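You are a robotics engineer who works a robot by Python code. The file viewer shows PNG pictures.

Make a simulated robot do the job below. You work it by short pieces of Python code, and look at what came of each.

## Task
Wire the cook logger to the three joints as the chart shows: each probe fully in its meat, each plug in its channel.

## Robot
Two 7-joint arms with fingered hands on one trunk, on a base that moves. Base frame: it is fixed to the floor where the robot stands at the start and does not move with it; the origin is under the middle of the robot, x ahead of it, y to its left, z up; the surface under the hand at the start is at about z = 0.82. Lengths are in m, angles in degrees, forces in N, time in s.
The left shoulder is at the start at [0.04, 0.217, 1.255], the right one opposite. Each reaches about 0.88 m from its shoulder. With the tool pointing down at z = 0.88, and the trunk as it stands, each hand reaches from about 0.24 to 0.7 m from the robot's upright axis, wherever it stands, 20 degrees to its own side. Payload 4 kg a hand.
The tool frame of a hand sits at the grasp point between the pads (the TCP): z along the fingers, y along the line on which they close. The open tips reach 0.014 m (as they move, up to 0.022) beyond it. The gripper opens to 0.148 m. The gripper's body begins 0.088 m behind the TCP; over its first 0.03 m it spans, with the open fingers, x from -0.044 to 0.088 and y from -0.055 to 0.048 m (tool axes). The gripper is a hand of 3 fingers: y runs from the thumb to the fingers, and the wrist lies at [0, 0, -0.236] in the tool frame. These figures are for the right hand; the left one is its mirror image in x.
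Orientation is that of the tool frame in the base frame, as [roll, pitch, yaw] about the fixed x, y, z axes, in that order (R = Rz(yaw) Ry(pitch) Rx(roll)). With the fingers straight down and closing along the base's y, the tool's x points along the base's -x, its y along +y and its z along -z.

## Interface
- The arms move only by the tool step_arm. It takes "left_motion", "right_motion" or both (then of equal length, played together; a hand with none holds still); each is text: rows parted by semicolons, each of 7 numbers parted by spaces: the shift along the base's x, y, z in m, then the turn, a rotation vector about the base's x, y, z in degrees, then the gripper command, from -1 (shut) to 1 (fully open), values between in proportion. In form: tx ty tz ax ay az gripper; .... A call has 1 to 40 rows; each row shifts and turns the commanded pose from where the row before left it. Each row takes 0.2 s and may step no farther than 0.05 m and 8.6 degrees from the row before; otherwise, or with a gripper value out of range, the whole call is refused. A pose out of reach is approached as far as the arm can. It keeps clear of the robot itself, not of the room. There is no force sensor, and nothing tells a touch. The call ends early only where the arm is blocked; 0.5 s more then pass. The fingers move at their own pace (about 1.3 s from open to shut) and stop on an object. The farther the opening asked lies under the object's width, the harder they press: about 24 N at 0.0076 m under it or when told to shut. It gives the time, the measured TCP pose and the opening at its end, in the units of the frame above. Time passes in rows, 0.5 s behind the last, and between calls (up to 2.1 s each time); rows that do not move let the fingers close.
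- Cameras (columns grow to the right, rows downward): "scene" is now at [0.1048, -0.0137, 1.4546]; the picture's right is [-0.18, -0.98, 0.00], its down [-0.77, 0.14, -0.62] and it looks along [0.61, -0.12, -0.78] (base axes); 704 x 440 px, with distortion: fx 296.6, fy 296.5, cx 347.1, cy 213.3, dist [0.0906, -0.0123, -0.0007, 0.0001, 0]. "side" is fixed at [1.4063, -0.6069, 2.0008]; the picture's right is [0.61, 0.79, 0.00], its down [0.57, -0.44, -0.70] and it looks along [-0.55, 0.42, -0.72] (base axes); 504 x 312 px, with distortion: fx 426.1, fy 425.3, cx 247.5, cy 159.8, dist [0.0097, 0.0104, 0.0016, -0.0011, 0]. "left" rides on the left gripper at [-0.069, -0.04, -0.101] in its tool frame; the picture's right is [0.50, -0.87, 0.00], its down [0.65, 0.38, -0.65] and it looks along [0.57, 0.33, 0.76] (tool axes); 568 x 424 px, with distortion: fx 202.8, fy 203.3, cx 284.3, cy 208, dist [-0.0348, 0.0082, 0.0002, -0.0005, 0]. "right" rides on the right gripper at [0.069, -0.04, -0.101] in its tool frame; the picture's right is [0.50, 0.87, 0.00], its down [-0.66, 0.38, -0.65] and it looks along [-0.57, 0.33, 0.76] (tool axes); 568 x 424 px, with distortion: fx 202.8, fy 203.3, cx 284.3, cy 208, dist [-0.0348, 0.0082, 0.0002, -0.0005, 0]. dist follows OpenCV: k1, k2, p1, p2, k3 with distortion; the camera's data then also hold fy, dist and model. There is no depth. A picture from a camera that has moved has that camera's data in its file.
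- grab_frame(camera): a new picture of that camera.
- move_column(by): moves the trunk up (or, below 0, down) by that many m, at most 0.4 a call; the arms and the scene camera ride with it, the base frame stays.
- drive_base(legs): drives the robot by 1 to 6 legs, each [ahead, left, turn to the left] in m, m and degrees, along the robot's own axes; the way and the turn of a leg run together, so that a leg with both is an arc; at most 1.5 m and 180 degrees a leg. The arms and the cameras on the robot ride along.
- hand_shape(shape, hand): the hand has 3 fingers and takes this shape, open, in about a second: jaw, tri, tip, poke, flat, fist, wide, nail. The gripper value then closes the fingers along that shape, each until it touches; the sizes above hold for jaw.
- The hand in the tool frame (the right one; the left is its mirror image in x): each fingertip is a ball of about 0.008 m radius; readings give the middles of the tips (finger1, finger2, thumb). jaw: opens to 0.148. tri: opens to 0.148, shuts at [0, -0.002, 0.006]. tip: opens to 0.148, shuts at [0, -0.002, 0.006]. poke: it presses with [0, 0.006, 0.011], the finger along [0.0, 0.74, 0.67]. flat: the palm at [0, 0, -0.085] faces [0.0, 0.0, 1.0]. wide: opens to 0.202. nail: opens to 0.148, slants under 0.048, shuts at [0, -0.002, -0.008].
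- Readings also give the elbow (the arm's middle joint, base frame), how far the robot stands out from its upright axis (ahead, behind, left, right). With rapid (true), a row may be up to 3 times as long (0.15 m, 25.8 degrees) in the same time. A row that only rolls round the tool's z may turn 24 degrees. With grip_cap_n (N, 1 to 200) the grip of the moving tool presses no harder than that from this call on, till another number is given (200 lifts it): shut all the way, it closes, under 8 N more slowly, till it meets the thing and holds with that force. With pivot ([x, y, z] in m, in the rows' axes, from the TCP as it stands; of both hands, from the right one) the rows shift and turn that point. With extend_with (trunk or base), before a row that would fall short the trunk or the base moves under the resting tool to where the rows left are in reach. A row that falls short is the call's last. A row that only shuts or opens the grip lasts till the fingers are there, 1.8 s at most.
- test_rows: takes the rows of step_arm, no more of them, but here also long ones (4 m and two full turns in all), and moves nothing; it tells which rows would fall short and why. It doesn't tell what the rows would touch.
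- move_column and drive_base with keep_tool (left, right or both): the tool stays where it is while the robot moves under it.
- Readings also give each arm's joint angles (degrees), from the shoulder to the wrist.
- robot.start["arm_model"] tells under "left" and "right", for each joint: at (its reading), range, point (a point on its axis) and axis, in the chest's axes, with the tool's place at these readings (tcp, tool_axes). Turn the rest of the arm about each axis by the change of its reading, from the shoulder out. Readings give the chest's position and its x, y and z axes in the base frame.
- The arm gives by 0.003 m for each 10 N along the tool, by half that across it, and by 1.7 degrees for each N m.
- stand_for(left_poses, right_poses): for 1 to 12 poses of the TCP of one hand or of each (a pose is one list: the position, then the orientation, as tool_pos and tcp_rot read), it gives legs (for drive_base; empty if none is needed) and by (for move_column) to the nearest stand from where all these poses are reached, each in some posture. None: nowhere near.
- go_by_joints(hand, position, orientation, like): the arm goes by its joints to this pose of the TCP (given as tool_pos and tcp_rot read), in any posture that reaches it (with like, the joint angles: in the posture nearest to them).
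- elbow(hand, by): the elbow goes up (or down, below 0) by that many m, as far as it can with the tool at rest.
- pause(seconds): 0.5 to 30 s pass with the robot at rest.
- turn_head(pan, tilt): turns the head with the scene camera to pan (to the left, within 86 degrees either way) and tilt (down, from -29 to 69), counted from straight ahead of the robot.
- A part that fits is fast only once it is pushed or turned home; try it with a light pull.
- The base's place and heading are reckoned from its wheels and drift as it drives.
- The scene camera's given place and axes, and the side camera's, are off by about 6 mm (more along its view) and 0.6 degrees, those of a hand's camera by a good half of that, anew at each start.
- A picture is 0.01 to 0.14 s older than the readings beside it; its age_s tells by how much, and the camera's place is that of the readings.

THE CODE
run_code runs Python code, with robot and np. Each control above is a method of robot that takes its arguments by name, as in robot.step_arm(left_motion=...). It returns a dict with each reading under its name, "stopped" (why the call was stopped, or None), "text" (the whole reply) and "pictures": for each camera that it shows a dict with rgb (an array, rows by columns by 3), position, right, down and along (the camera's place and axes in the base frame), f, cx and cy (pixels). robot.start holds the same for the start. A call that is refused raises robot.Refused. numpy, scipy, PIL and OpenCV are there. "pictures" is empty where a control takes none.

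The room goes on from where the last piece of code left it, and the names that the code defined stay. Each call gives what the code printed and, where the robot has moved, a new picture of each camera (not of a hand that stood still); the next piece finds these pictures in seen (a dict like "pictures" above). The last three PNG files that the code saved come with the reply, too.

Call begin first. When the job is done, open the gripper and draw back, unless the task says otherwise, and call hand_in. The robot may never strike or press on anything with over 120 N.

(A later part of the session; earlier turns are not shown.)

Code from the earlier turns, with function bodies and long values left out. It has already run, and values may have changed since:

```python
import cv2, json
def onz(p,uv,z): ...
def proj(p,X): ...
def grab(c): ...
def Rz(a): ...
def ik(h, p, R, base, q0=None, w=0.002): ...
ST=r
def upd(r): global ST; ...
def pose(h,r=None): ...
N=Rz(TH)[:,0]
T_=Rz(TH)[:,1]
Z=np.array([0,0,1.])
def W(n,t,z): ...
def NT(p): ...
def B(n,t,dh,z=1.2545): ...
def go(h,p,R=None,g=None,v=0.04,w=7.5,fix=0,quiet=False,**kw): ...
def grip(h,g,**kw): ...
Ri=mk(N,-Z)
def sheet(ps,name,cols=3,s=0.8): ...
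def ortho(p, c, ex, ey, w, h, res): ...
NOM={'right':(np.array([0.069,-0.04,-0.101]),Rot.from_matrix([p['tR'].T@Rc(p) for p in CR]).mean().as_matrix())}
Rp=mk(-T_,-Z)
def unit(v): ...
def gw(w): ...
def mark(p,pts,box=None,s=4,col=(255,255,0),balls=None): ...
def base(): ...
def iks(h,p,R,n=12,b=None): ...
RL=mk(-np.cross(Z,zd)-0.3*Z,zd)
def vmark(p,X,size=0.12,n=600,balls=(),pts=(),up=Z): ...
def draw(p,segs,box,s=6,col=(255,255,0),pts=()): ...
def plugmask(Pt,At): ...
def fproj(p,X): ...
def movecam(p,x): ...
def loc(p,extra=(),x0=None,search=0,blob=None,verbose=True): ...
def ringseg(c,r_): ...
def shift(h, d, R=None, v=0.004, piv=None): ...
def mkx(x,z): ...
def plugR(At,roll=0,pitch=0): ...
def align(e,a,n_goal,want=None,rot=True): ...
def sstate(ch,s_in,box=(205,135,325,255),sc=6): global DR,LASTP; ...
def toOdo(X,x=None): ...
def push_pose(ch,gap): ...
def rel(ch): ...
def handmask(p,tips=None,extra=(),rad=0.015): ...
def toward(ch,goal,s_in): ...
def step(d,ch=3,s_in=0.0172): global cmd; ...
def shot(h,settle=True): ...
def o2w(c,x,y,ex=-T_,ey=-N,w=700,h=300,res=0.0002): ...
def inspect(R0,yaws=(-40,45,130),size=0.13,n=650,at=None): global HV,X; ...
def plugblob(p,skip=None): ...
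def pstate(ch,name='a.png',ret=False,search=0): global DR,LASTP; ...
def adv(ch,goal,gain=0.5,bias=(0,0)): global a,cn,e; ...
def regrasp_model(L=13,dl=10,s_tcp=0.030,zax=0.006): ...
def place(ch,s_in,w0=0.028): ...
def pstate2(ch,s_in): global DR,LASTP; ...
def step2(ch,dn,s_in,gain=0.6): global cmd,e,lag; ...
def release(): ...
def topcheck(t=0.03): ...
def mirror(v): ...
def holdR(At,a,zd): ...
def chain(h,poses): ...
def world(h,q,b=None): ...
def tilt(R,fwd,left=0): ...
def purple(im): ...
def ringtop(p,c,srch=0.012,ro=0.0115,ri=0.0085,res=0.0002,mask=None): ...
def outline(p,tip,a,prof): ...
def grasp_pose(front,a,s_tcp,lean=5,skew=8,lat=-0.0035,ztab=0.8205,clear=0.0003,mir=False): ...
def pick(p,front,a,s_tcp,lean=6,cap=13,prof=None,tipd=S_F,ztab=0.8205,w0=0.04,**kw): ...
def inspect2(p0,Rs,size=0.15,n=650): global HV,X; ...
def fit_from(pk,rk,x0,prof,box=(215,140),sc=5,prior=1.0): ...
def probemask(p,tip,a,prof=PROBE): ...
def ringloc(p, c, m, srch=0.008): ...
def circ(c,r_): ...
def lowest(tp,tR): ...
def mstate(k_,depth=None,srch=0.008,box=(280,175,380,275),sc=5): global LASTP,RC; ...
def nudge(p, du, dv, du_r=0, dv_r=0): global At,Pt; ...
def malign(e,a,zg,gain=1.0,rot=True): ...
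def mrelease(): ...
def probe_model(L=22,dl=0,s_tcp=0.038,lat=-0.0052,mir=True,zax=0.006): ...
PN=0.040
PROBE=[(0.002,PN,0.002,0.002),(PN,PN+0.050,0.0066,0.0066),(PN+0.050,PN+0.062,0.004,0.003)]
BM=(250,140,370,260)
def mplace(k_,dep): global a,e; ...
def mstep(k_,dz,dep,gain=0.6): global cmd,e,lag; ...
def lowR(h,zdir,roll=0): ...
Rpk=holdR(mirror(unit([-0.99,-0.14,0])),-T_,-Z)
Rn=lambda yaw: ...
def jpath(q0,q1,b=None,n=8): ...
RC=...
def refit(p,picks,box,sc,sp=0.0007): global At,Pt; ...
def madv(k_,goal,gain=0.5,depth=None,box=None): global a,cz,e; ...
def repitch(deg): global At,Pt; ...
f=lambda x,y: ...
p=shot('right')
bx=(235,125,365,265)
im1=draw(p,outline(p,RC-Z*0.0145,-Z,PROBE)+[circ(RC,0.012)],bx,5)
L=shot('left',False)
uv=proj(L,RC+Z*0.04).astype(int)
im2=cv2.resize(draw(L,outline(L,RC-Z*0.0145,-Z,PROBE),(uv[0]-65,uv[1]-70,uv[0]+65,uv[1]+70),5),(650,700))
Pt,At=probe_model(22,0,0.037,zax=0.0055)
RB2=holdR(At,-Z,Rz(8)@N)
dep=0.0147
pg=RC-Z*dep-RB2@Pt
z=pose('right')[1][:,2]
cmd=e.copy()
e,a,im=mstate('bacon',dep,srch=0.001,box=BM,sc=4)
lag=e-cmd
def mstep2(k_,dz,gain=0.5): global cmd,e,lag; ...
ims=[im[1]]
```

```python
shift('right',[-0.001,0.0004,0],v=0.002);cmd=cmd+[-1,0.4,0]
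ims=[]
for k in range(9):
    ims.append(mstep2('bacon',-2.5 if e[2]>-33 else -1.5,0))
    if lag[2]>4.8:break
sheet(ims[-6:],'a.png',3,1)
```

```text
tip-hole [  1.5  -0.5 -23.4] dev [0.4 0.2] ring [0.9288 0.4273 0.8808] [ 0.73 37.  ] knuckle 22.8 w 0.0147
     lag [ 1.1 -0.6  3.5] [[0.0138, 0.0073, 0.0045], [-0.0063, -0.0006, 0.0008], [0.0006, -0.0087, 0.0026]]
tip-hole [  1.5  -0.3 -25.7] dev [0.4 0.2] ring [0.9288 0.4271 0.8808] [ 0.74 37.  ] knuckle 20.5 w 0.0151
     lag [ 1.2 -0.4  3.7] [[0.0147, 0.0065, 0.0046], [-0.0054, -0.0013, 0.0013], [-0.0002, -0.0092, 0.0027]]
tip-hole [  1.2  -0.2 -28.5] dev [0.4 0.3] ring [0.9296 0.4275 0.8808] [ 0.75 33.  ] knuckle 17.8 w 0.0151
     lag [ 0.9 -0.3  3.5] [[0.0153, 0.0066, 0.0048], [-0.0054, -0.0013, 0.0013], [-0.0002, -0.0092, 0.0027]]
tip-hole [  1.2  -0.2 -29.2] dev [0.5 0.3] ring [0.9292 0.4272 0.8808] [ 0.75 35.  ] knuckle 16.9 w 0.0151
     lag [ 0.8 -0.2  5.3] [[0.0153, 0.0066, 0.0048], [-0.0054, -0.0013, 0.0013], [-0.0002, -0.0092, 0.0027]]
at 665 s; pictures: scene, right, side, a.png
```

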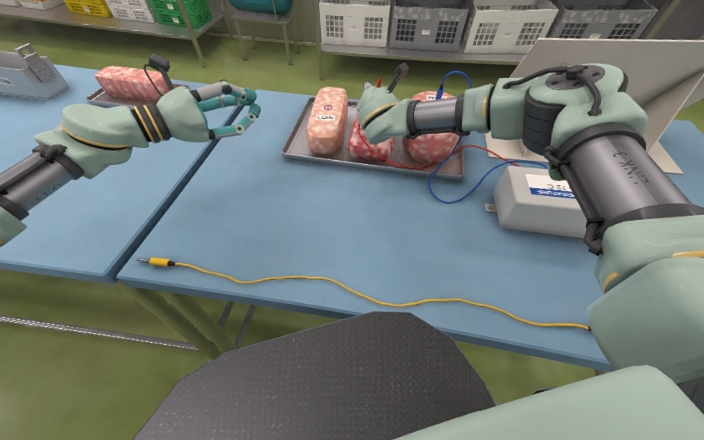

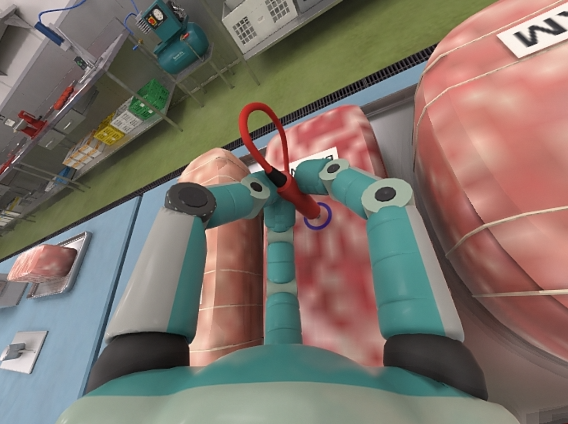

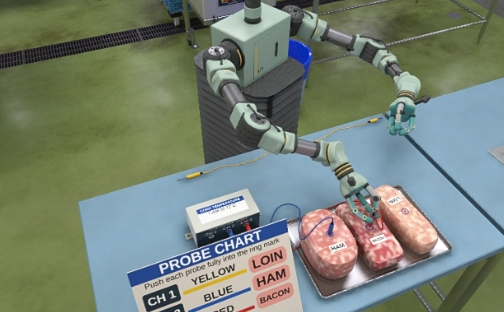

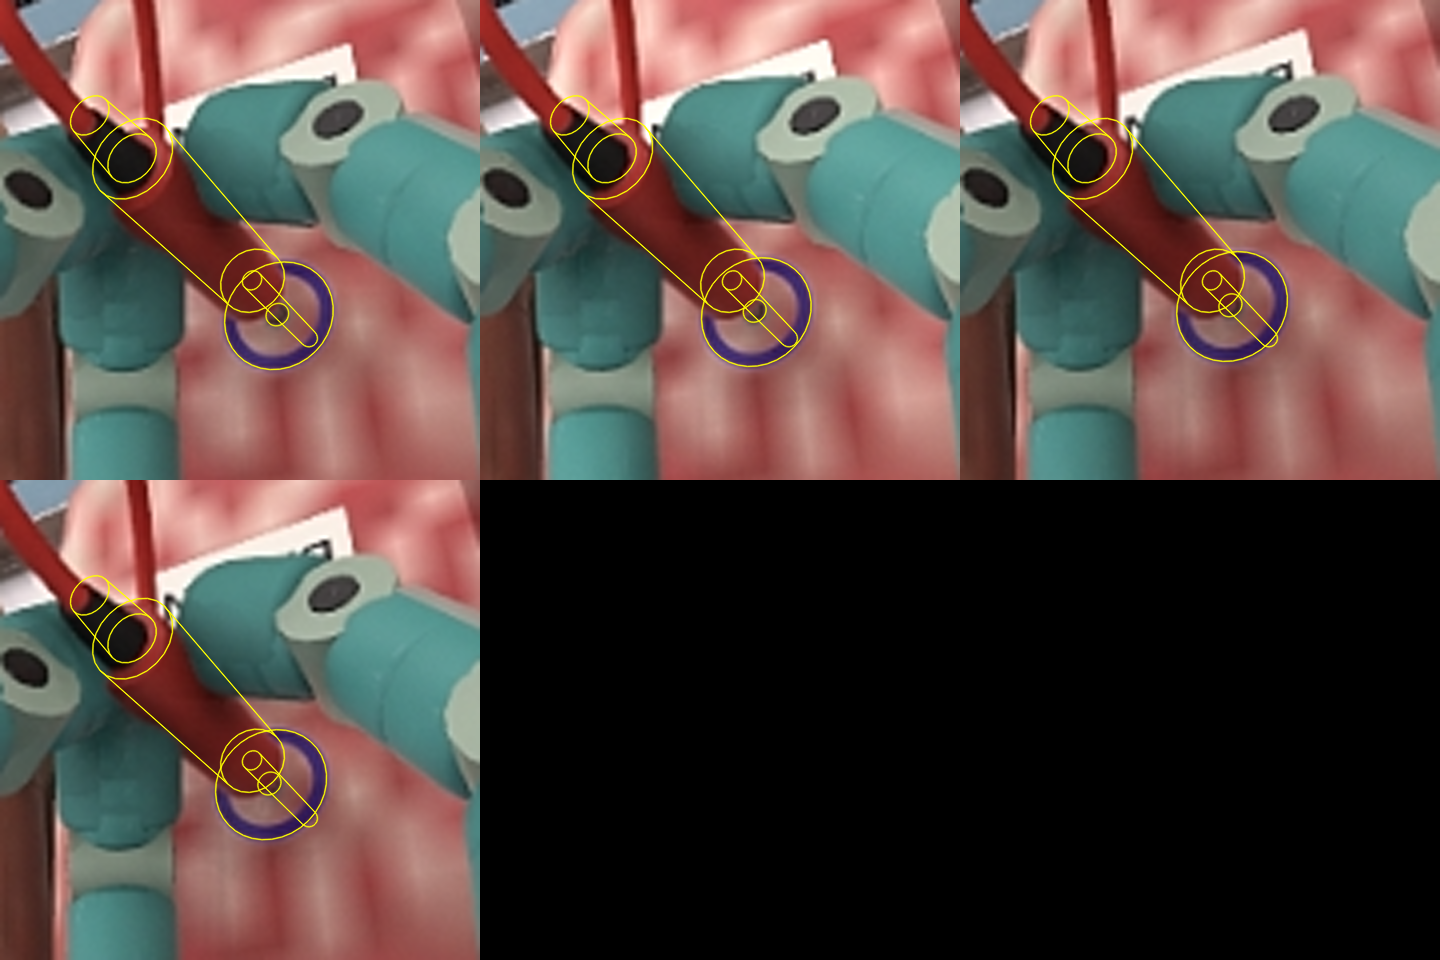

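```python
ims=[]
shift('right',[-0.0005,0.0,0],v=0.002);cmd=cmd+[-0.5,0,0]
for k in range(9):
    ims.append(mstep2('bacon',-1.5,0))
    if lag[2]>7.0:break
sheet(ims[-6:],'a.png',3,1)
```

```text
tip-hole [  1.   -0.2 -29.3] dev [0.5 0.3] ring [0.9294 0.4273 0.8808] [ 0.73 33.  ] knuckle 16.7 w 0.0151
     lag [ 1.1 -0.3  6.6] [[0.0153, 0.0066, 0.0048], [-0.0054, -0.0013, 0.0013], [-0.0002, -0.0092, 0.0027]]
tip-hole [  1.7   0.2 -33.3] dev [0.4 0.2] ring [0.9279 0.4267 0.8808] [ 0.73 34.  ] knuckle 12.9 w 0.0151
     lag [1.8 0.2 4.1] [[0.0153, 0.0066, 0.0048], [-0.0054, -0.0013, 0.0013], [-0.0002, -0.0092, 0.0027]]
tip-hole [  1.4  -0.2 -36. ] dev [0.4 0.1] ring [0.929  0.4257 0.8808] [ 0.73 29.  ] knuckle 10.1 w 0.0151
     lag [ 1.5 -0.3  2.9] [[0.0153, 0.0066, 0.0048], [-0.0054, -0.0013, 0.0013], [-0.0002, -0.0092, 0.0027]]
tip-hole [  1.5  -0.2 -37.3] dev [0.4 0.1] ring [0.9302 0.4275 0.8808] [ 0.71 26.  ] knuckle 8.8 w 0.0151
     lag [ 1.7 -0.3  3.1] [[0.0153, 0.0066, 0.0048], [-0.0054, -0.0013, 0.0013], [-0.0002, -0.0092, 0.0027]]
tip-hole [  1.   -0.6 -38. ] dev [0.4 0.1] ring [0.9299 0.427  0.8808] [ 0.71 20.  ] knuckle 8.2 w 0.0151
     lag [ 1.2 -0.7  3.9] [[0.0153, 0.0066, 0.0048], [-0.0054, -0.0013, 0.0013], [-0.0002, -0.0092, 0.0027]]
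tip-hole [  1.   -0.7 -38.6] dev [0.2 0.1] ring [0.9297 0.4271 0.8808] [ 0.72 20.  ] knuckle 7.7 w 0.0151
     lag [ 1.2 -0.8  4.8] [[0.0153, 0.0066, 0.0048], [-0.0054, -0.0013, 0.0013], [-0.0002, -0.0092, 0.0027]]
tip-hole [  1.   -1.3 -39.9] dev [0.3 0.1] ring [0.9295 0.4269 0.8808] [ 0.65 21.  ] knuckle 6.3 w 0.0151
     lag [ 1.2 -1.3  5. ] [[0.0153, 0.0066, 0.0048], [-0.0054, -0.0013, 0.0013], [-0.0002, -0.0092, 0.0027]]
tip-hole [  1.4  -0.8 -41.4] dev [0.3 0.1] ring [0.9285 0.427  0.8808] [ 0.6 19. ] knuckle 4.8 w 0.0151
     lag [ 1.6 -0.8  5. ] [[0.0153, 0.0066, 0.0048], [-0.0054, -0.0013, 0.0013], [-0.0002, -0.0092, 0.0027]]
tip-hole [  1.9  -0.8 -41.6] dev [0.4 0.2] ring [0.928  0.4271 0.8808] [ 0.57 21.  ] knuckle 4.6 w 0.0151
     lag [ 2.  -0.8  6.4] [[0.0153, 0.0066, 0.0048], [-0.0054, -0.0013, 0.0013], [-0.0002, -0.0092, 0.0027]]
at 670 s; pictures: scene, right, side, a.png
```

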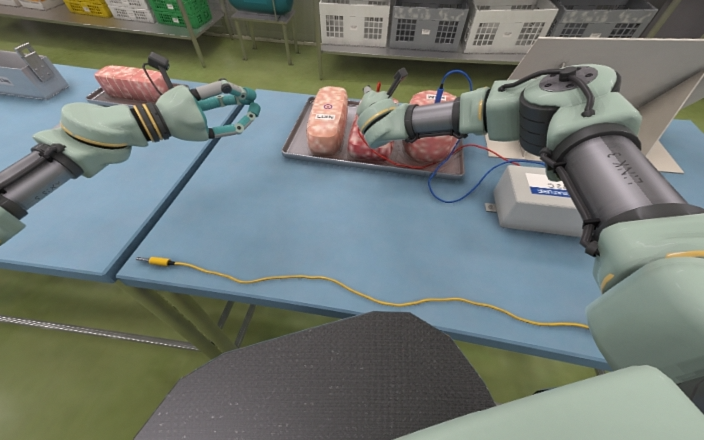

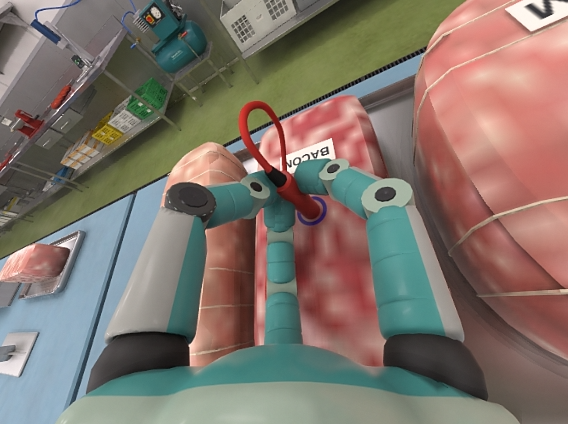

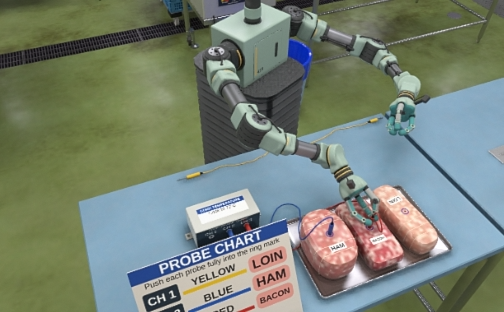

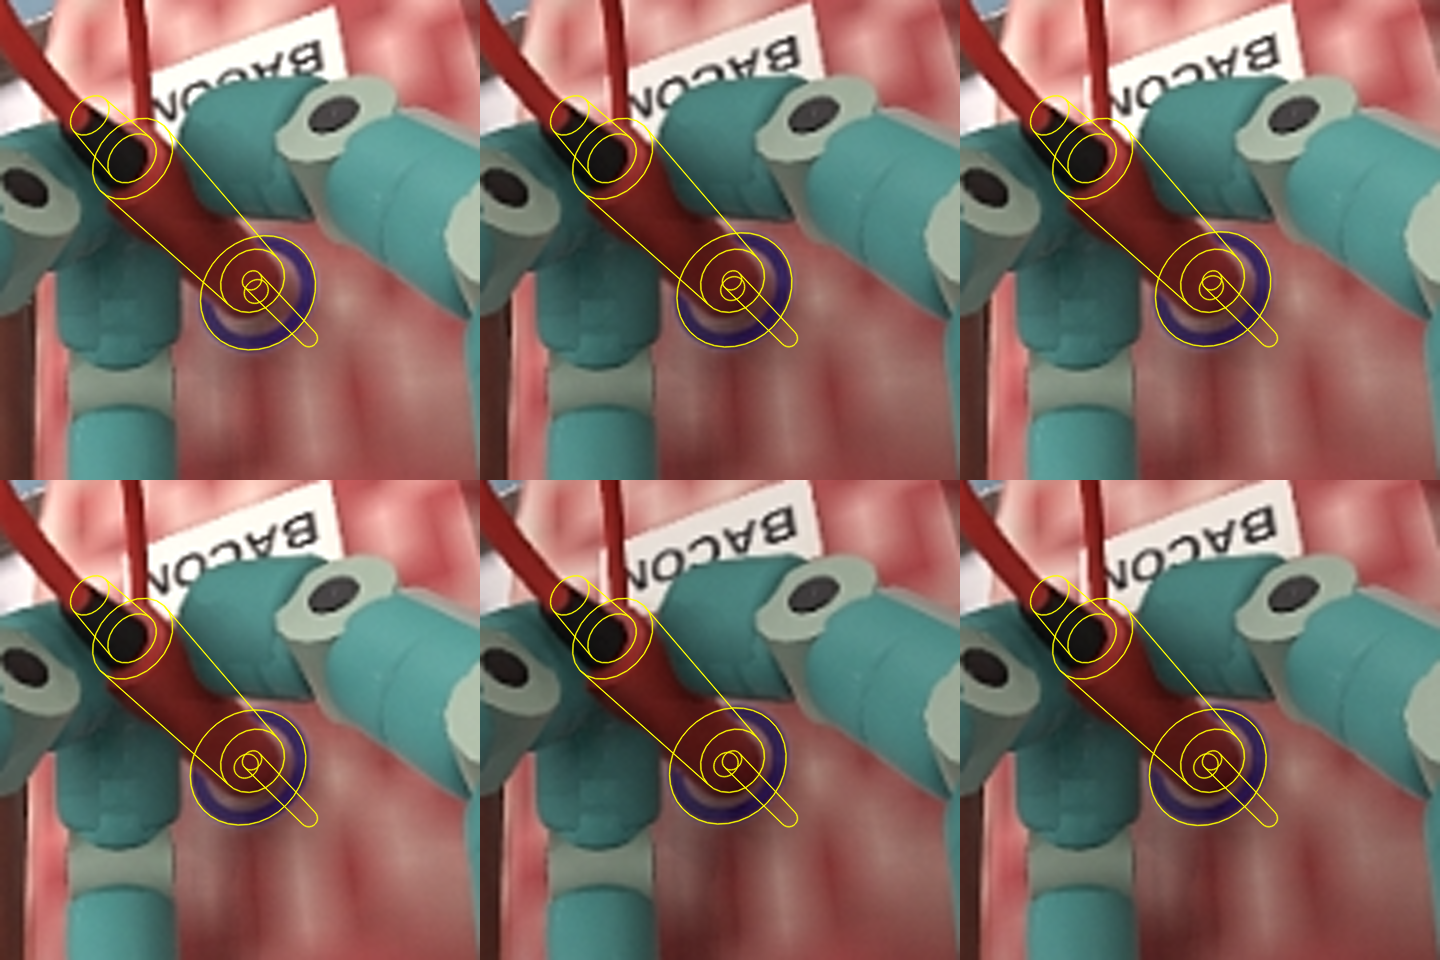

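```python
i1=mstep2('bacon',-1.2,0)
i2=mstep2('bacon',lag[2]-0.5,0)
mrelease()
p0,R0=pose('right');go('right',p0-R0[:,2]*0.03+Z*0.005,R0,v=0.008)
p=shot('right');im=draw(p,outline(p,RC-Z*0.04,-Z,PROBE)+[circ(RC,0.012)],(250,130,370,250),4)
sheet([i1,i2,im],'a.png',3,1)
```

```text
tip-hole [  1.8  -0.7 -41.8] dev [0.5 0.1] ring [0.9286 0.4266 0.8808] [ 0.6 20. ] knuckle 4.3 w 0.0151
     lag [ 2.  -0.8  7.3] [[0.0153, 0.0066, 0.0048], [-0.0054, -0.0013, 0.0013], [-0.0002, -0.0092, 0.0027]]
tip-hole [  1.3  -0.8 -41.6] dev [ 0.1 -0. ] ring [0.9282 0.4272 0.8808] [ 0.55 18.  ] knuckle 4.8 w 0.0147
     lag [ 1.5 -0.8  0.7] [[0.0153, 0.0066, 0.0048], [-0.0054, -0.0013, 0.0013], [-0.0002, -0.0092, 0.0027]]
right jaw w 0.0219 [[0.0179, 0.0075, 0.0041], [-0.0092, 0.0014, 0.0018], [0.0005, -0.0126, 0.0032]]
right at NT [0.8832 0.425  0.9473] err mm [-1.7  0.1 -1.9] deg [0. 0. 0.] w 0.0398 q [91.8, 34.9, -110.9, 92.1, 40.1, -80.5, -83.3]
at 675 s; pictures: scene, right, side, a.png
```

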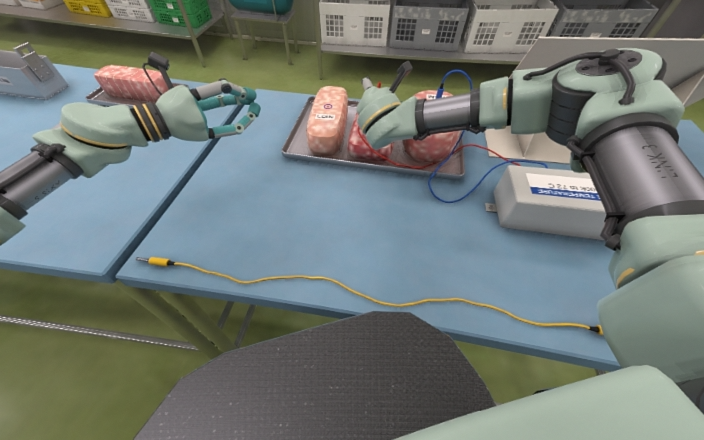

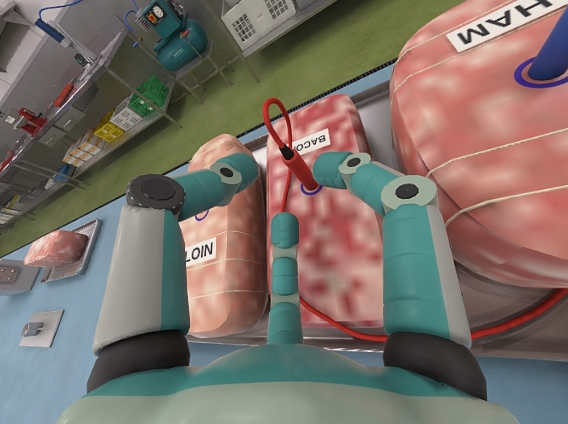

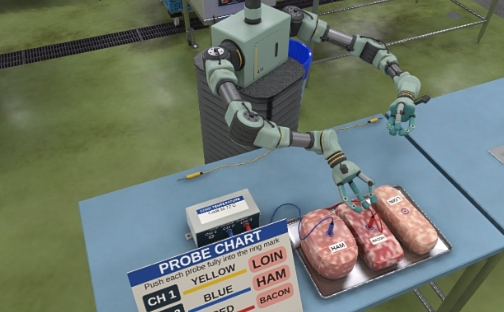

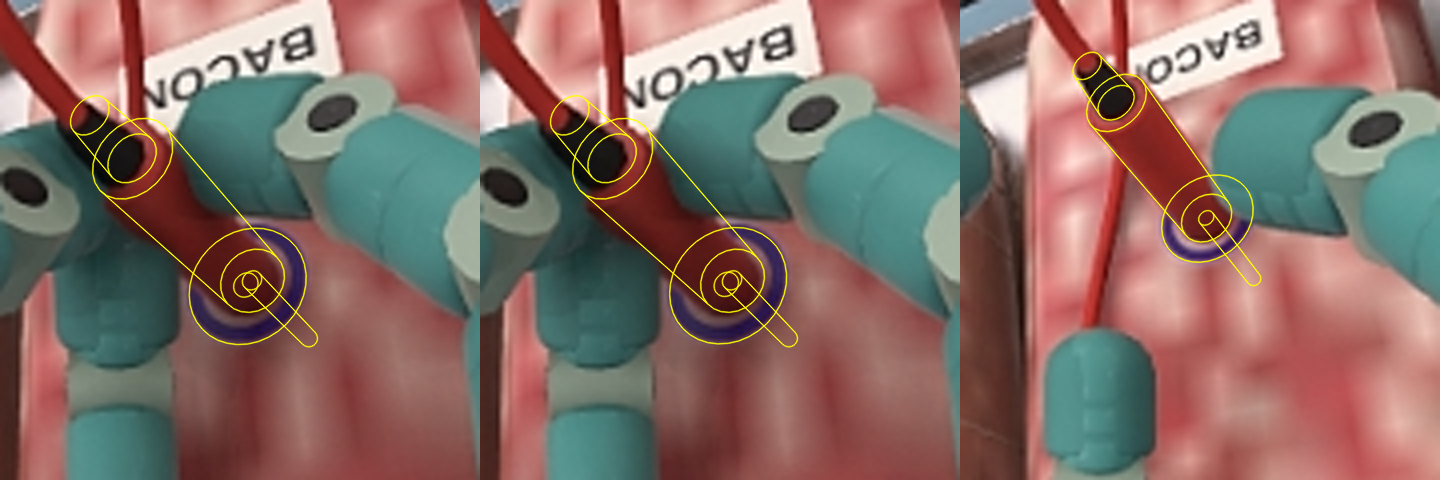

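```python
p0,R0=pose('right')
go('right',p0-R0[:,2]*0.07+Z*0.03,R0,v=0.02)
go('right',W(0.72,0.22,1.08),Rz(30)@R0,v=0.025,w=5)
zd3=unit(W(0.97,-0.25,-0.10));R=lowR('left',zd3,0);pc=W(0.735,0.475,0.905)-R@NOM['left'][0];print(NT(pc))
t=chain('left',[(W(0.62,0.58,1.08),RL),(pc-0.1*zd3+Z*0.04,R),(pc,R)])
```

```text
right at NT [0.8188 0.4139 1.0037] err mm [-0.   1.9  0.1] deg [0. 0. 0.] w 0.0398 q [97.2, 39.1, -107.8, 109.8, 51.2, -97.9, -77.8]
right at NT [0.7215 0.2203 1.0787] err mm [-1.5 -0.3  1.3] deg [-0.3 -0.1 -0. ] w 0.0398 q [116.9, 92.0, -107.9, 131.3, 66.2, -45.4, -153.5]
[0.84   0.4478 0.9743]
[2, 8, 10] every row is in reach
at 680 s; pictures: scene, right, side
```

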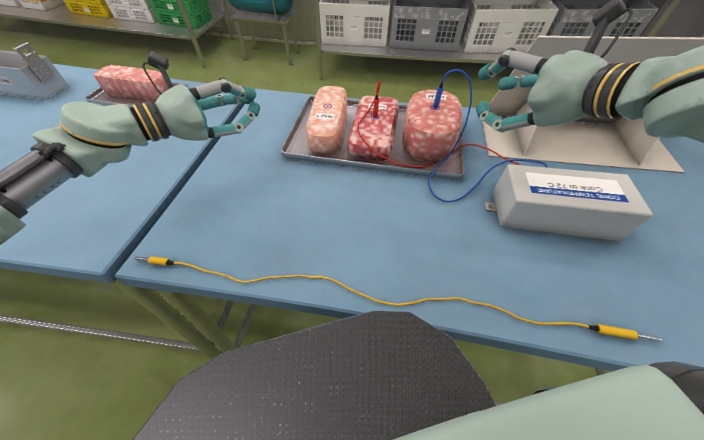

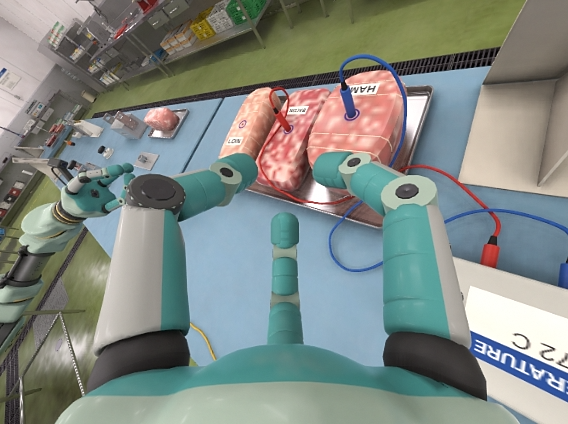

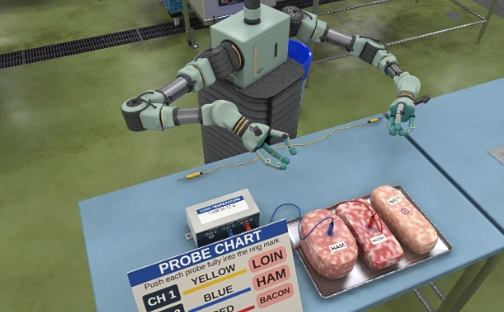

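```python
for p_,R_ in [(W(0.62,0.58,1.08),RL),(pc-0.1*zd3+Z*0.04,R)]: go('left',p_,R_,v=0.03,w=6)
print(NT(np.array(ST['left_elbow'])),[NT(x).round(2).tolist() for x in world('left',np.array(ST['left_joint angles']))[2][3:]])
go('left',pc-0.01*zd3,R,v=0.015)
p=shot('left');im,V=vmark(p,RC+Z*0.02,0.12,700,pts=[RC,RC+Z*0.05])
sheet([im,cv2.resize(p['rgb'],(938,700))[:,119:819]],'a.png',2,1);print(NT(p['position']))
```

```text
left at NT [0.62   0.5793 1.0788] err mm [-0.   0.7  1.2] deg [ 0.2  0.1 -0. ] w 0.0069 q [82.0, 42.8, -85.3, 105.8, -41.5, 9.8, -76.2]
left at NT [0.7434 0.4734 1.0252] err mm [ 0.2 -0.8 -0.9] deg [ 0.3  0.  -0.3] w 0.0069 q [51.4, 2.9, -52.6, 97.5, 20.4, -54.7, -9.6]
[0.3193 0.6856 0.9203] [[0.32, 0.68, 0.92], [0.4, 0.64, 0.95], [0.51, 0.53, 1.05], [0.56, 0.52, 1.05]]
left at NT [0.8332 0.4504 0.9752] err mm [-2.9 -0.1  0.1] deg [-0.2 -0.1  0.2] w 0.0069 q [56.2, -6.7, -55.4, 67.1, 11.3, -31.1, -14.9]
[0.7264 0.4778 0.9039]
at 690 s; pictures: scene, left, side, a.png
```

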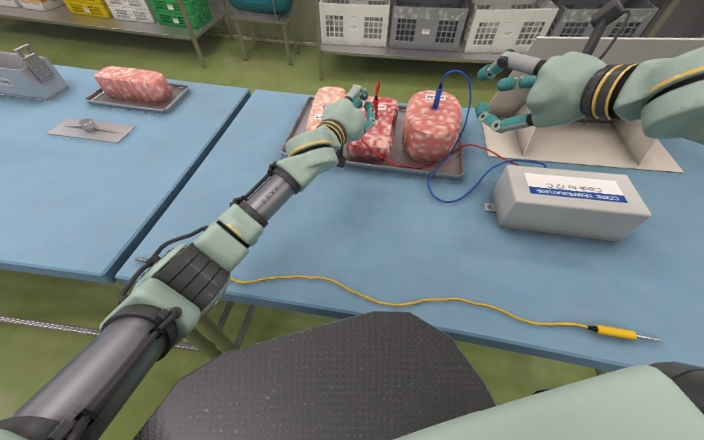

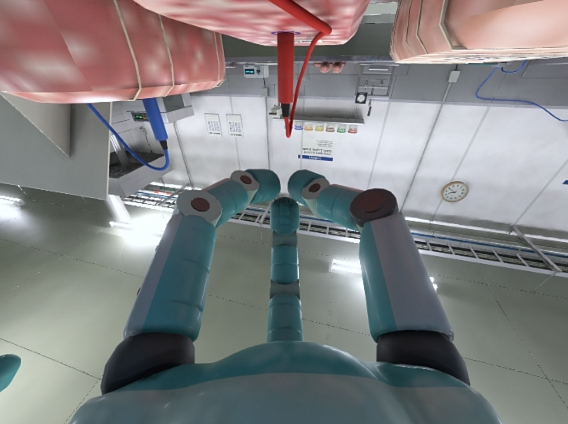

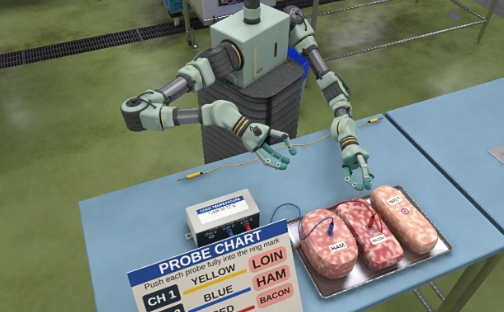

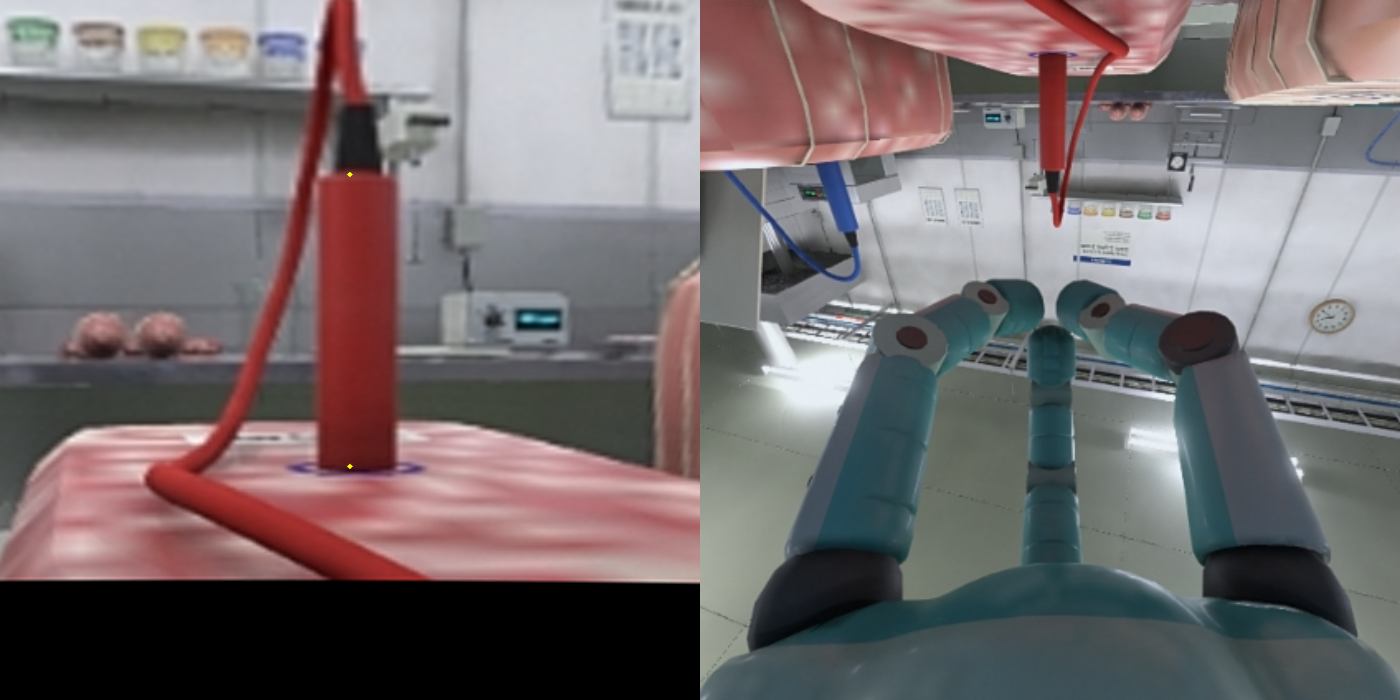

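```python
go('left',pc-0.1*zd3+Z*0.06,R,v=0.02)
go('left',W(0.55,0.66,1.12),RL,v=0.03,w=6)
go('left',W(0.36,0.86,1.12),Rz(50)@RL,v=0.035,w=6)
s1=grab('scene')
im=s1['rgb'].astype(int);m=(im[...,0]>150)&(im[...,1]>110)&(im[...,2]<110)&(im[...,0]-im[...,2]>70)
pts=[]
for u in range(175,590,5):
    vs=np.where(m[245:345,u])[0]
    if len(vs): pts.append(onz(s1,(u,245+vs.mean()),0.823))
pts=np.array(pts);print('cable',np.linalg.norm(np.diff(pts,axis=0),axis=1).sum(),NT(pts[0]),NT(pts[-1]))
for nm,p_,R_,b_ in [('pick',W(0.444,0.78,0.84),Rp,B(0.10,0.48,25,1.137)),('ch1',W(0.80,-0.044,0.87),Ri,B(0.10,0.18,25,1.137))]:
    print(nm);
    for q in iks('right',p_,R_,10,b_): print('   ',q,NT(world('right',q,b_)[2][3]).round(2))
```

```text
left at NT [0.7436 0.4741 1.0432] err mm [ 0.  -1.4  1.1] deg [ 0.1 -0.  -0.1] w 0.0069 q [53.4, 2.8, -52.2, 98.6, 23.0, -57.6, -9.1]
left at NT [0.549  0.6577 1.1227] err mm [ 1.   2.3 -2.7] deg [-0.1  0.1 -0. ] w 0.0069 q [84.2, 58.4, -80.9, 111.2, -34.2, 22.6, -85.4]
left at NT [0.3592 0.8598 1.1187] err mm [0.8 0.2 1.3] deg [ 0.3 -0.   0.4] w 0.0069 q [129.1, 106.5, -120.3, 141.0, 49.8, -27.5, -144.5]
cable 0.7336074976498845 [0.4455 0.7375 0.823 ] [0.4558 0.0233 0.823 ]
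pick
    [ 105.  -13. -124.   81.  133.  -68.  -54.] [0.49 0.54 1.21]
    [  85.   -6.  -96.   81. -124.  101.   81.] [0.52 0.51 1.11]
    [ 102.  -11. -119.   81.  -92.   73.   89.] [0.5  0.53 1.2 ]
    [ 58. -13. -58.  81. 156. 161.  27.] [0.46 0.52 0.97]
    [  93.   -8. -106.   81. -110.   88.   87.] [0.51 0.52 1.15]
    [ 108.  -15. -128.   81.  -77.   63.   88.] [0.48 0.55 1.23]
    [  84.   -6.  -95.   81. -127.  103.   80.] [0.52 0.51 1.1 ]
    [ 100.  -10. -116.   81.  -96.   77.   89.] [0.5  0.53 1.19]
ch1
    [  88.   57.  -93.   65. -121.  103.  -89.] [ 0.55 -0.17  1.13]
    [ 104.   54. -125.   65.  -97.   87.  -84.] [ 0.55 -0.16  1.18]
    [  78.    2.   75.   65.  -31. -122.   92.] [0.57 0.11 1.07]
    [ 100.   55. -117.   65. -104.   91.  -85.] [ 0.55 -0.16  1.17]
    [ 101.   55. -119.   65. -102.   89.  -85.] [ 0.55 -0.16  1.17]
    [ 96.   3. 108.  65. -77. -90.  76.] [0.57 0.11 1.17]
    [  88.   57.  -93.   65. -121.  103.  -89.] [ 0.55 -0.17  1.13]
at 700 s; pictures: scene, left, side
```

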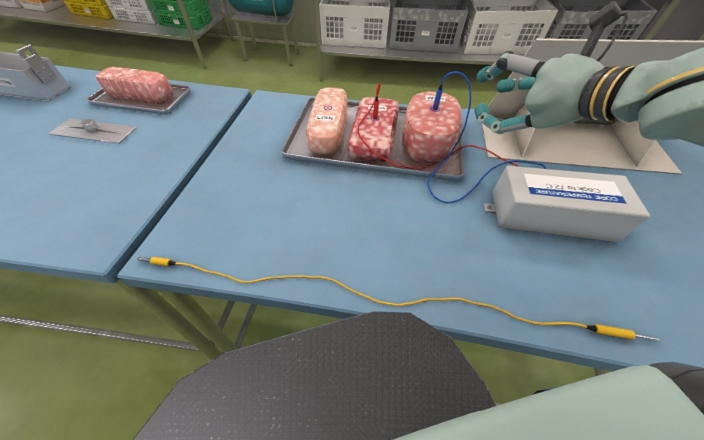

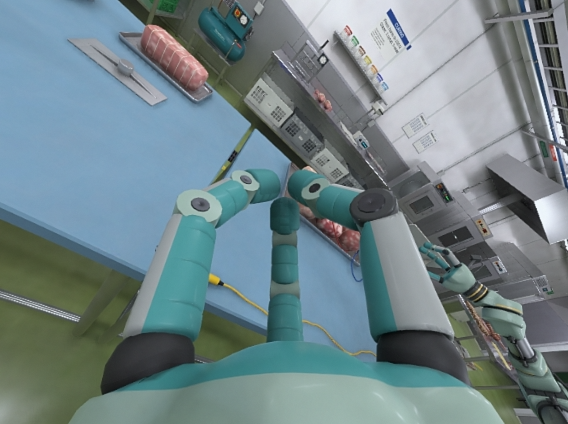

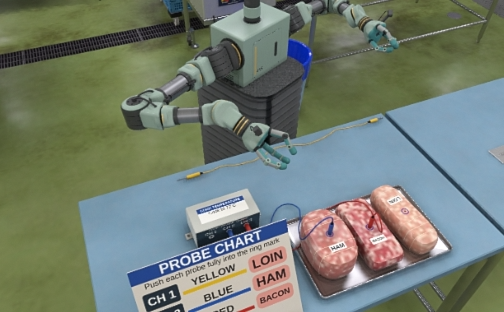

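```python
print([NT(onz(s1,uv,0.8275)).round(3) for uv in [(598,329),(636,335),(660,339)]])
for b_ in [base(),B(0.10,0.22,25,1.137),B(0.10,0.30,10,1.137)]:
    q,e_=ik('right',W(0.455,-0.012,0.835),Rpk,b_,[60,95,-75,124,-123,91,-84]);print(q.round(0),round(e_,4),[NT(x).round(2).tolist() for x in world('right',q,b_)[2][3:]])
Pt,At=probe_model(5,0,0.0345,lat=-0.0045)
path=[(W(0.68,0.32,1.08),Rn(90)),(W(0.60,0.15,1.03),Rz(-45)@Rpk),(W(0.48,0.0,0.96),Rpk),(W(0.46,-0.012,0.885),Rpk)]
t=chain('right',path)
```

```text
[array([0.453, 0.009, 0.828]), array([ 0.454, -0.043,  0.828]), array([ 0.455, -0.075,  0.828])]
[  61.  115.  -90.  138. -123.   76.  -83.] 0.0 [[0.27, -0.19, 1.2], [0.34, -0.15, 1.15], [0.45, -0.01, 1.07], [0.45, -0.01, 1.02]]
[  60.   90.  -79.  141. -127.   94.  -64.] 0.0262 [[0.4, -0.28, 1.13], [0.45, -0.2, 1.1], [0.49, -0.02, 1.07], [0.49, -0.02, 1.01]]
[  62.   82.  -76.  136. -133.  101.  -79.] 0.0 [[0.31, -0.25, 1.11], [0.37, -0.18, 1.09], [0.45, -0.01, 1.07], [0.45, -0.01, 1.02]]
[3, 7, 10, 11] every row is in reach
at 700 s; pictures: scene, side
```

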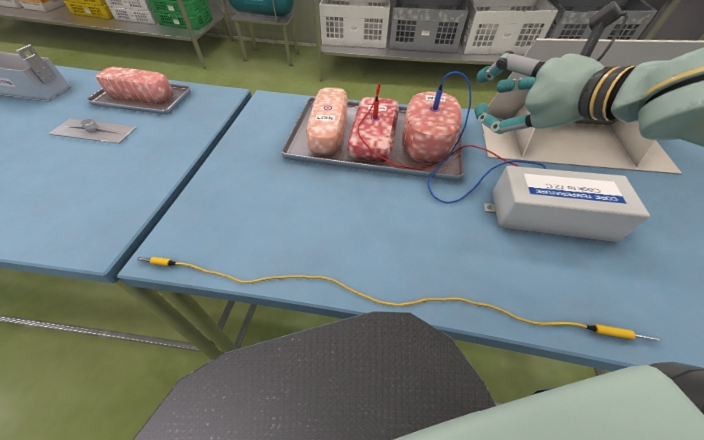

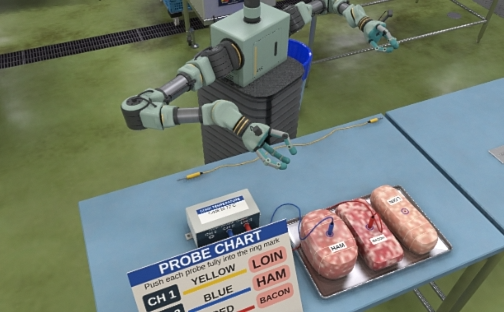

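```python
for p_,R_ in path:
    r=go('right',p_,R_,g=gw(0.05),v=0.025,w=6)
    if r.get('stopped'):break
p=shot('right');c=W(0.455,-0.025,0.8275);o=ortho(p,c,-T_,-N,800,300,0.0002)
sheet([o],'a.png',1,1.5)
```

```text
right at NT [0.6774 0.3198 1.0791] err mm [2.6 0.2 0.9] deg [0.1 0.3 0.4] w 0.0494 q [-47.2, 109.4, 27.8, 102.6, 13.1, 51.6, -162.4]
right at NT [0.6009 0.1516 1.0312] err mm [-0.9 -1.6 -1.2] deg [-0.4  0.3  0.3] w 0.0494 q [-12.3, 146.7, -7.8, 117.4, -55.8, 59.0, -46.6]
right at NT [0.4795 0.0007 0.9585] err mm [ 0.5 -0.7  1.5] deg [ 0.2 -0.1 -0.2] w 0.0494 q [22.1, 133.7, -47.8, 135.9, -85.9, 59.7, -91.0]
right at NT [ 0.4598 -0.0138  0.886 ] err mm [ 0.2  1.8 -1. ] deg [ 0.3 -0.2 -0.1] w 0.0494 q [20.1, 126.9, -60.3, 138.4, -102.0, 49.3, -78.0]
at 715 s; pictures: scene, right, side, a.png
```

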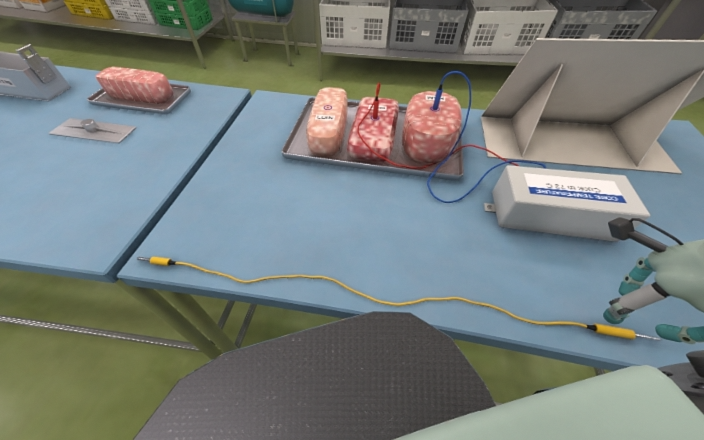

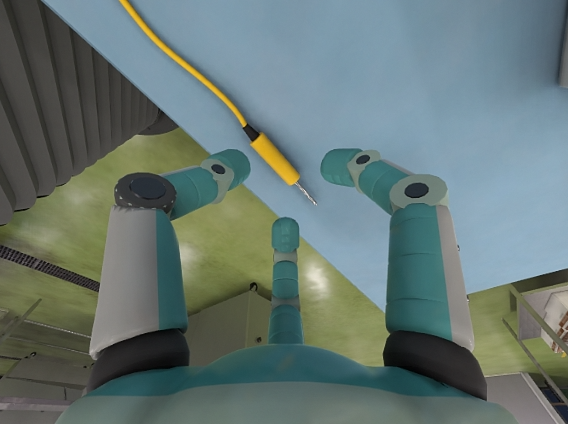

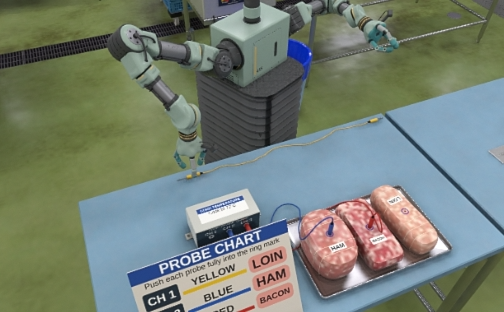

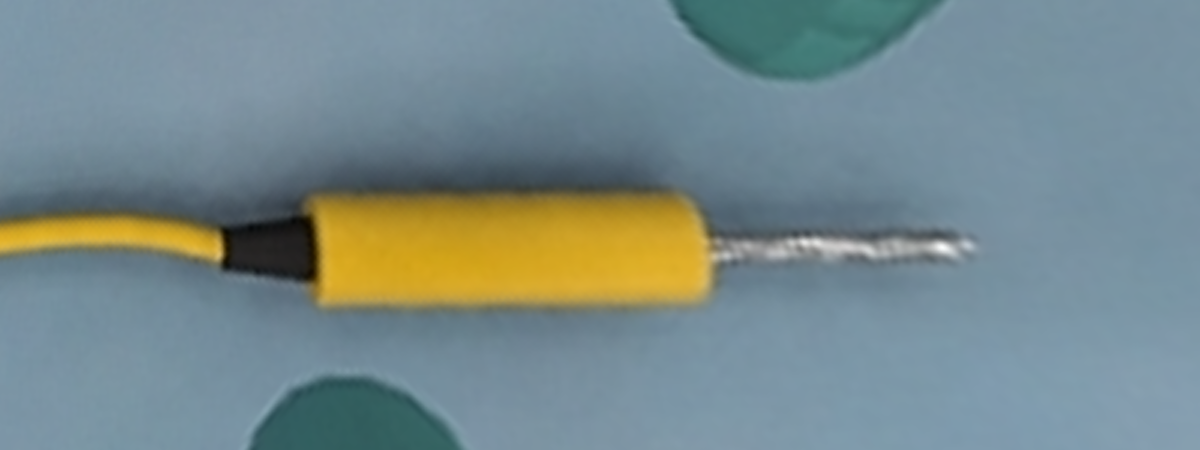

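```python
rear=o2w(c,312/1.5,250/1.5,w=800,h=300);tipp=o2w(c,978/1.5,246/1.5,w=800,h=300)
a=unit(tipp-rear);front=rear+a*0.05;print(NT(rear),NT(tipp),NT(a))
gp,gR=grasp_pose(front,a,0.0325,5,mir=True,skew=0,lat=-0.0045,clear=-0.0016)
t=chain('right',[(gp+Z*0.015,gR),(gp,gR)])
if 'every row' in t:
    gp,gR,Pt,At=pick(p,front,a,0.0325,lean=5,prof=PROBE,tipd=PN,mir=True,skew=0,lat=-0.0045,cap=12,clear=-0.0016)
    print(Pt,At,NT(gp))
```

```text
[0.4516 0.0133 0.8275] [ 0.4521 -0.0755  0.8275] [ 0.006 -1.     0.   ]
[1, 2] every row is in reach
hover err [ 0.6  0.  -0.2]
down err [ 1.  -0.4 -2.6]
right jaw w 0.019 [[0.0162, 0.008, 0.0073], [-0.0116, 0.0061, 0.0068], [-0.0002, -0.0194, 0.0047]]
right jaw w 0.0174 [[0.0146, 0.008, 0.0063], [-0.0078, -0.0018, 0.0032], [0.0003, -0.0133, 0.003]]
[-0.0322  0.0648  0.0135] [-0.5015  0.8605  0.0896] [ 0.4472 -0.0037  0.8344]
at 723 s; pictures: scene, right, side, a.png
```

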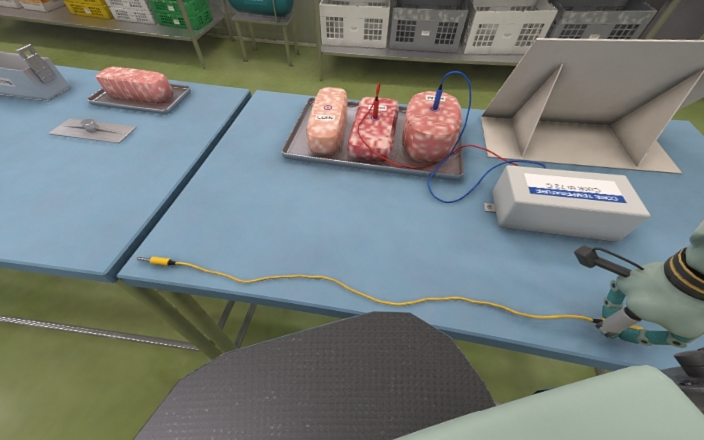

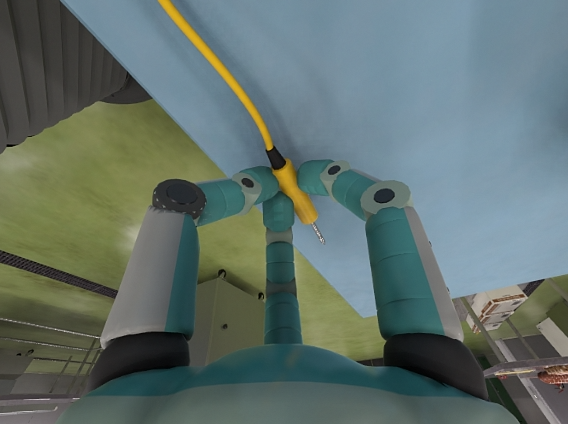

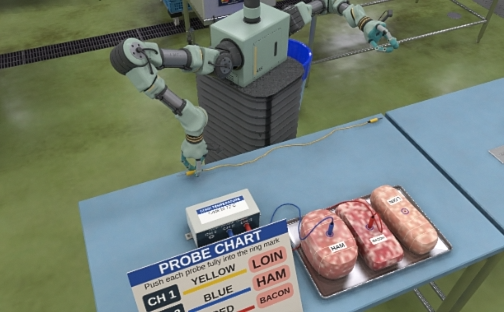

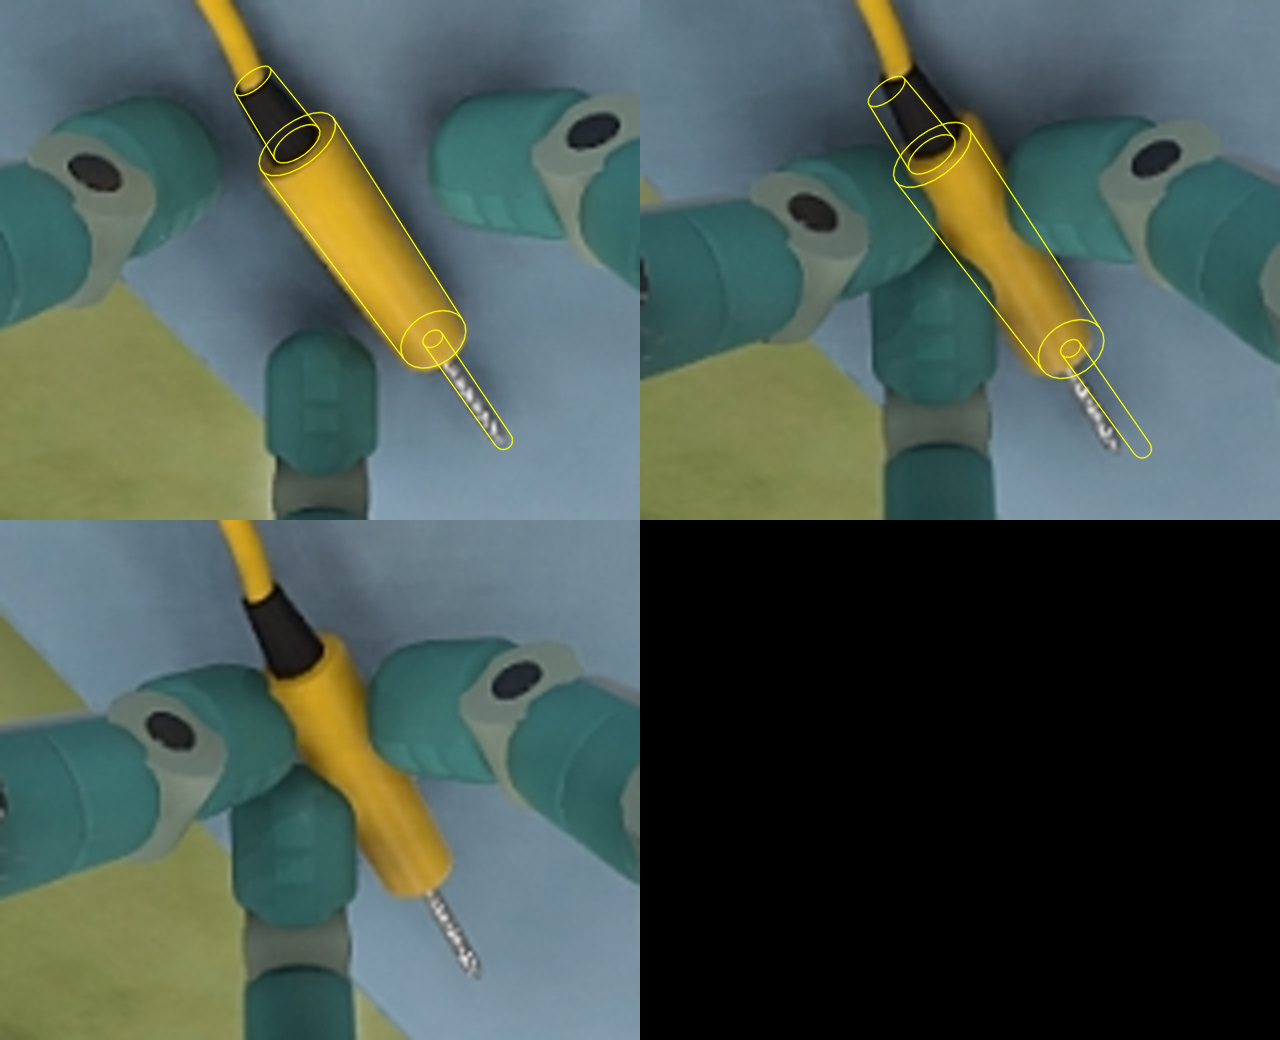

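```python
Pt=np.array([-0.033,0.065,0.013]);At=unit([-0.50,0.86,0.05])
path=[(W(0.54,0.02,0.93),gR),(W(0.61,0.14,1.02),Rz(-45)@gR),(W(0.68,0.36,1.04),Rn(90)),(W(0.70,0.43,1.02),Rn(90))]
t=chain('right',path)
if 'every row' in t:
    for p_,R_ in path[:3]: go('right',p_,R_,v=0.016,w=4.5)
    p=shot('right');print(p['tips']);sheet([mark(p,[],(225,135,355,265),5)],'a.png',1,1)
```

```text
[2, 4, 9, 10] every row is in reach
right at NT [0.5408 0.0183 0.9294] err mm [-0.8  1.7  0.6] deg [-0.2 -0.1 -0. ] w 0.0184 q [7.7, 123.2, -31.8, 129.5, -96.8, 66.9, -89.0]
right at NT [0.6096 0.1411 1.0221] err mm [ 0.4 -1.1 -2.1] deg [0.3 0.2 0.1] w 0.0172 q [-17.5, 133.2, 7.1, 113.2, -77.7, 80.5, -49.2]
right at NT [0.6801 0.357  1.0402] err mm [-0.1  3.  -0.2] deg [-0.   0.3 -0.1] w 0.0165 q [-67.3, 112.4, 42.2, 101.2, 20.1, 49.5, -172.8]
[[ 0.0135  0.0086  0.0055]
 [-0.0076 -0.0007  0.003 ]
 [ 0.0003 -0.0133  0.003 ]]
at 735 s; pictures: scene, right, side, a.png
```

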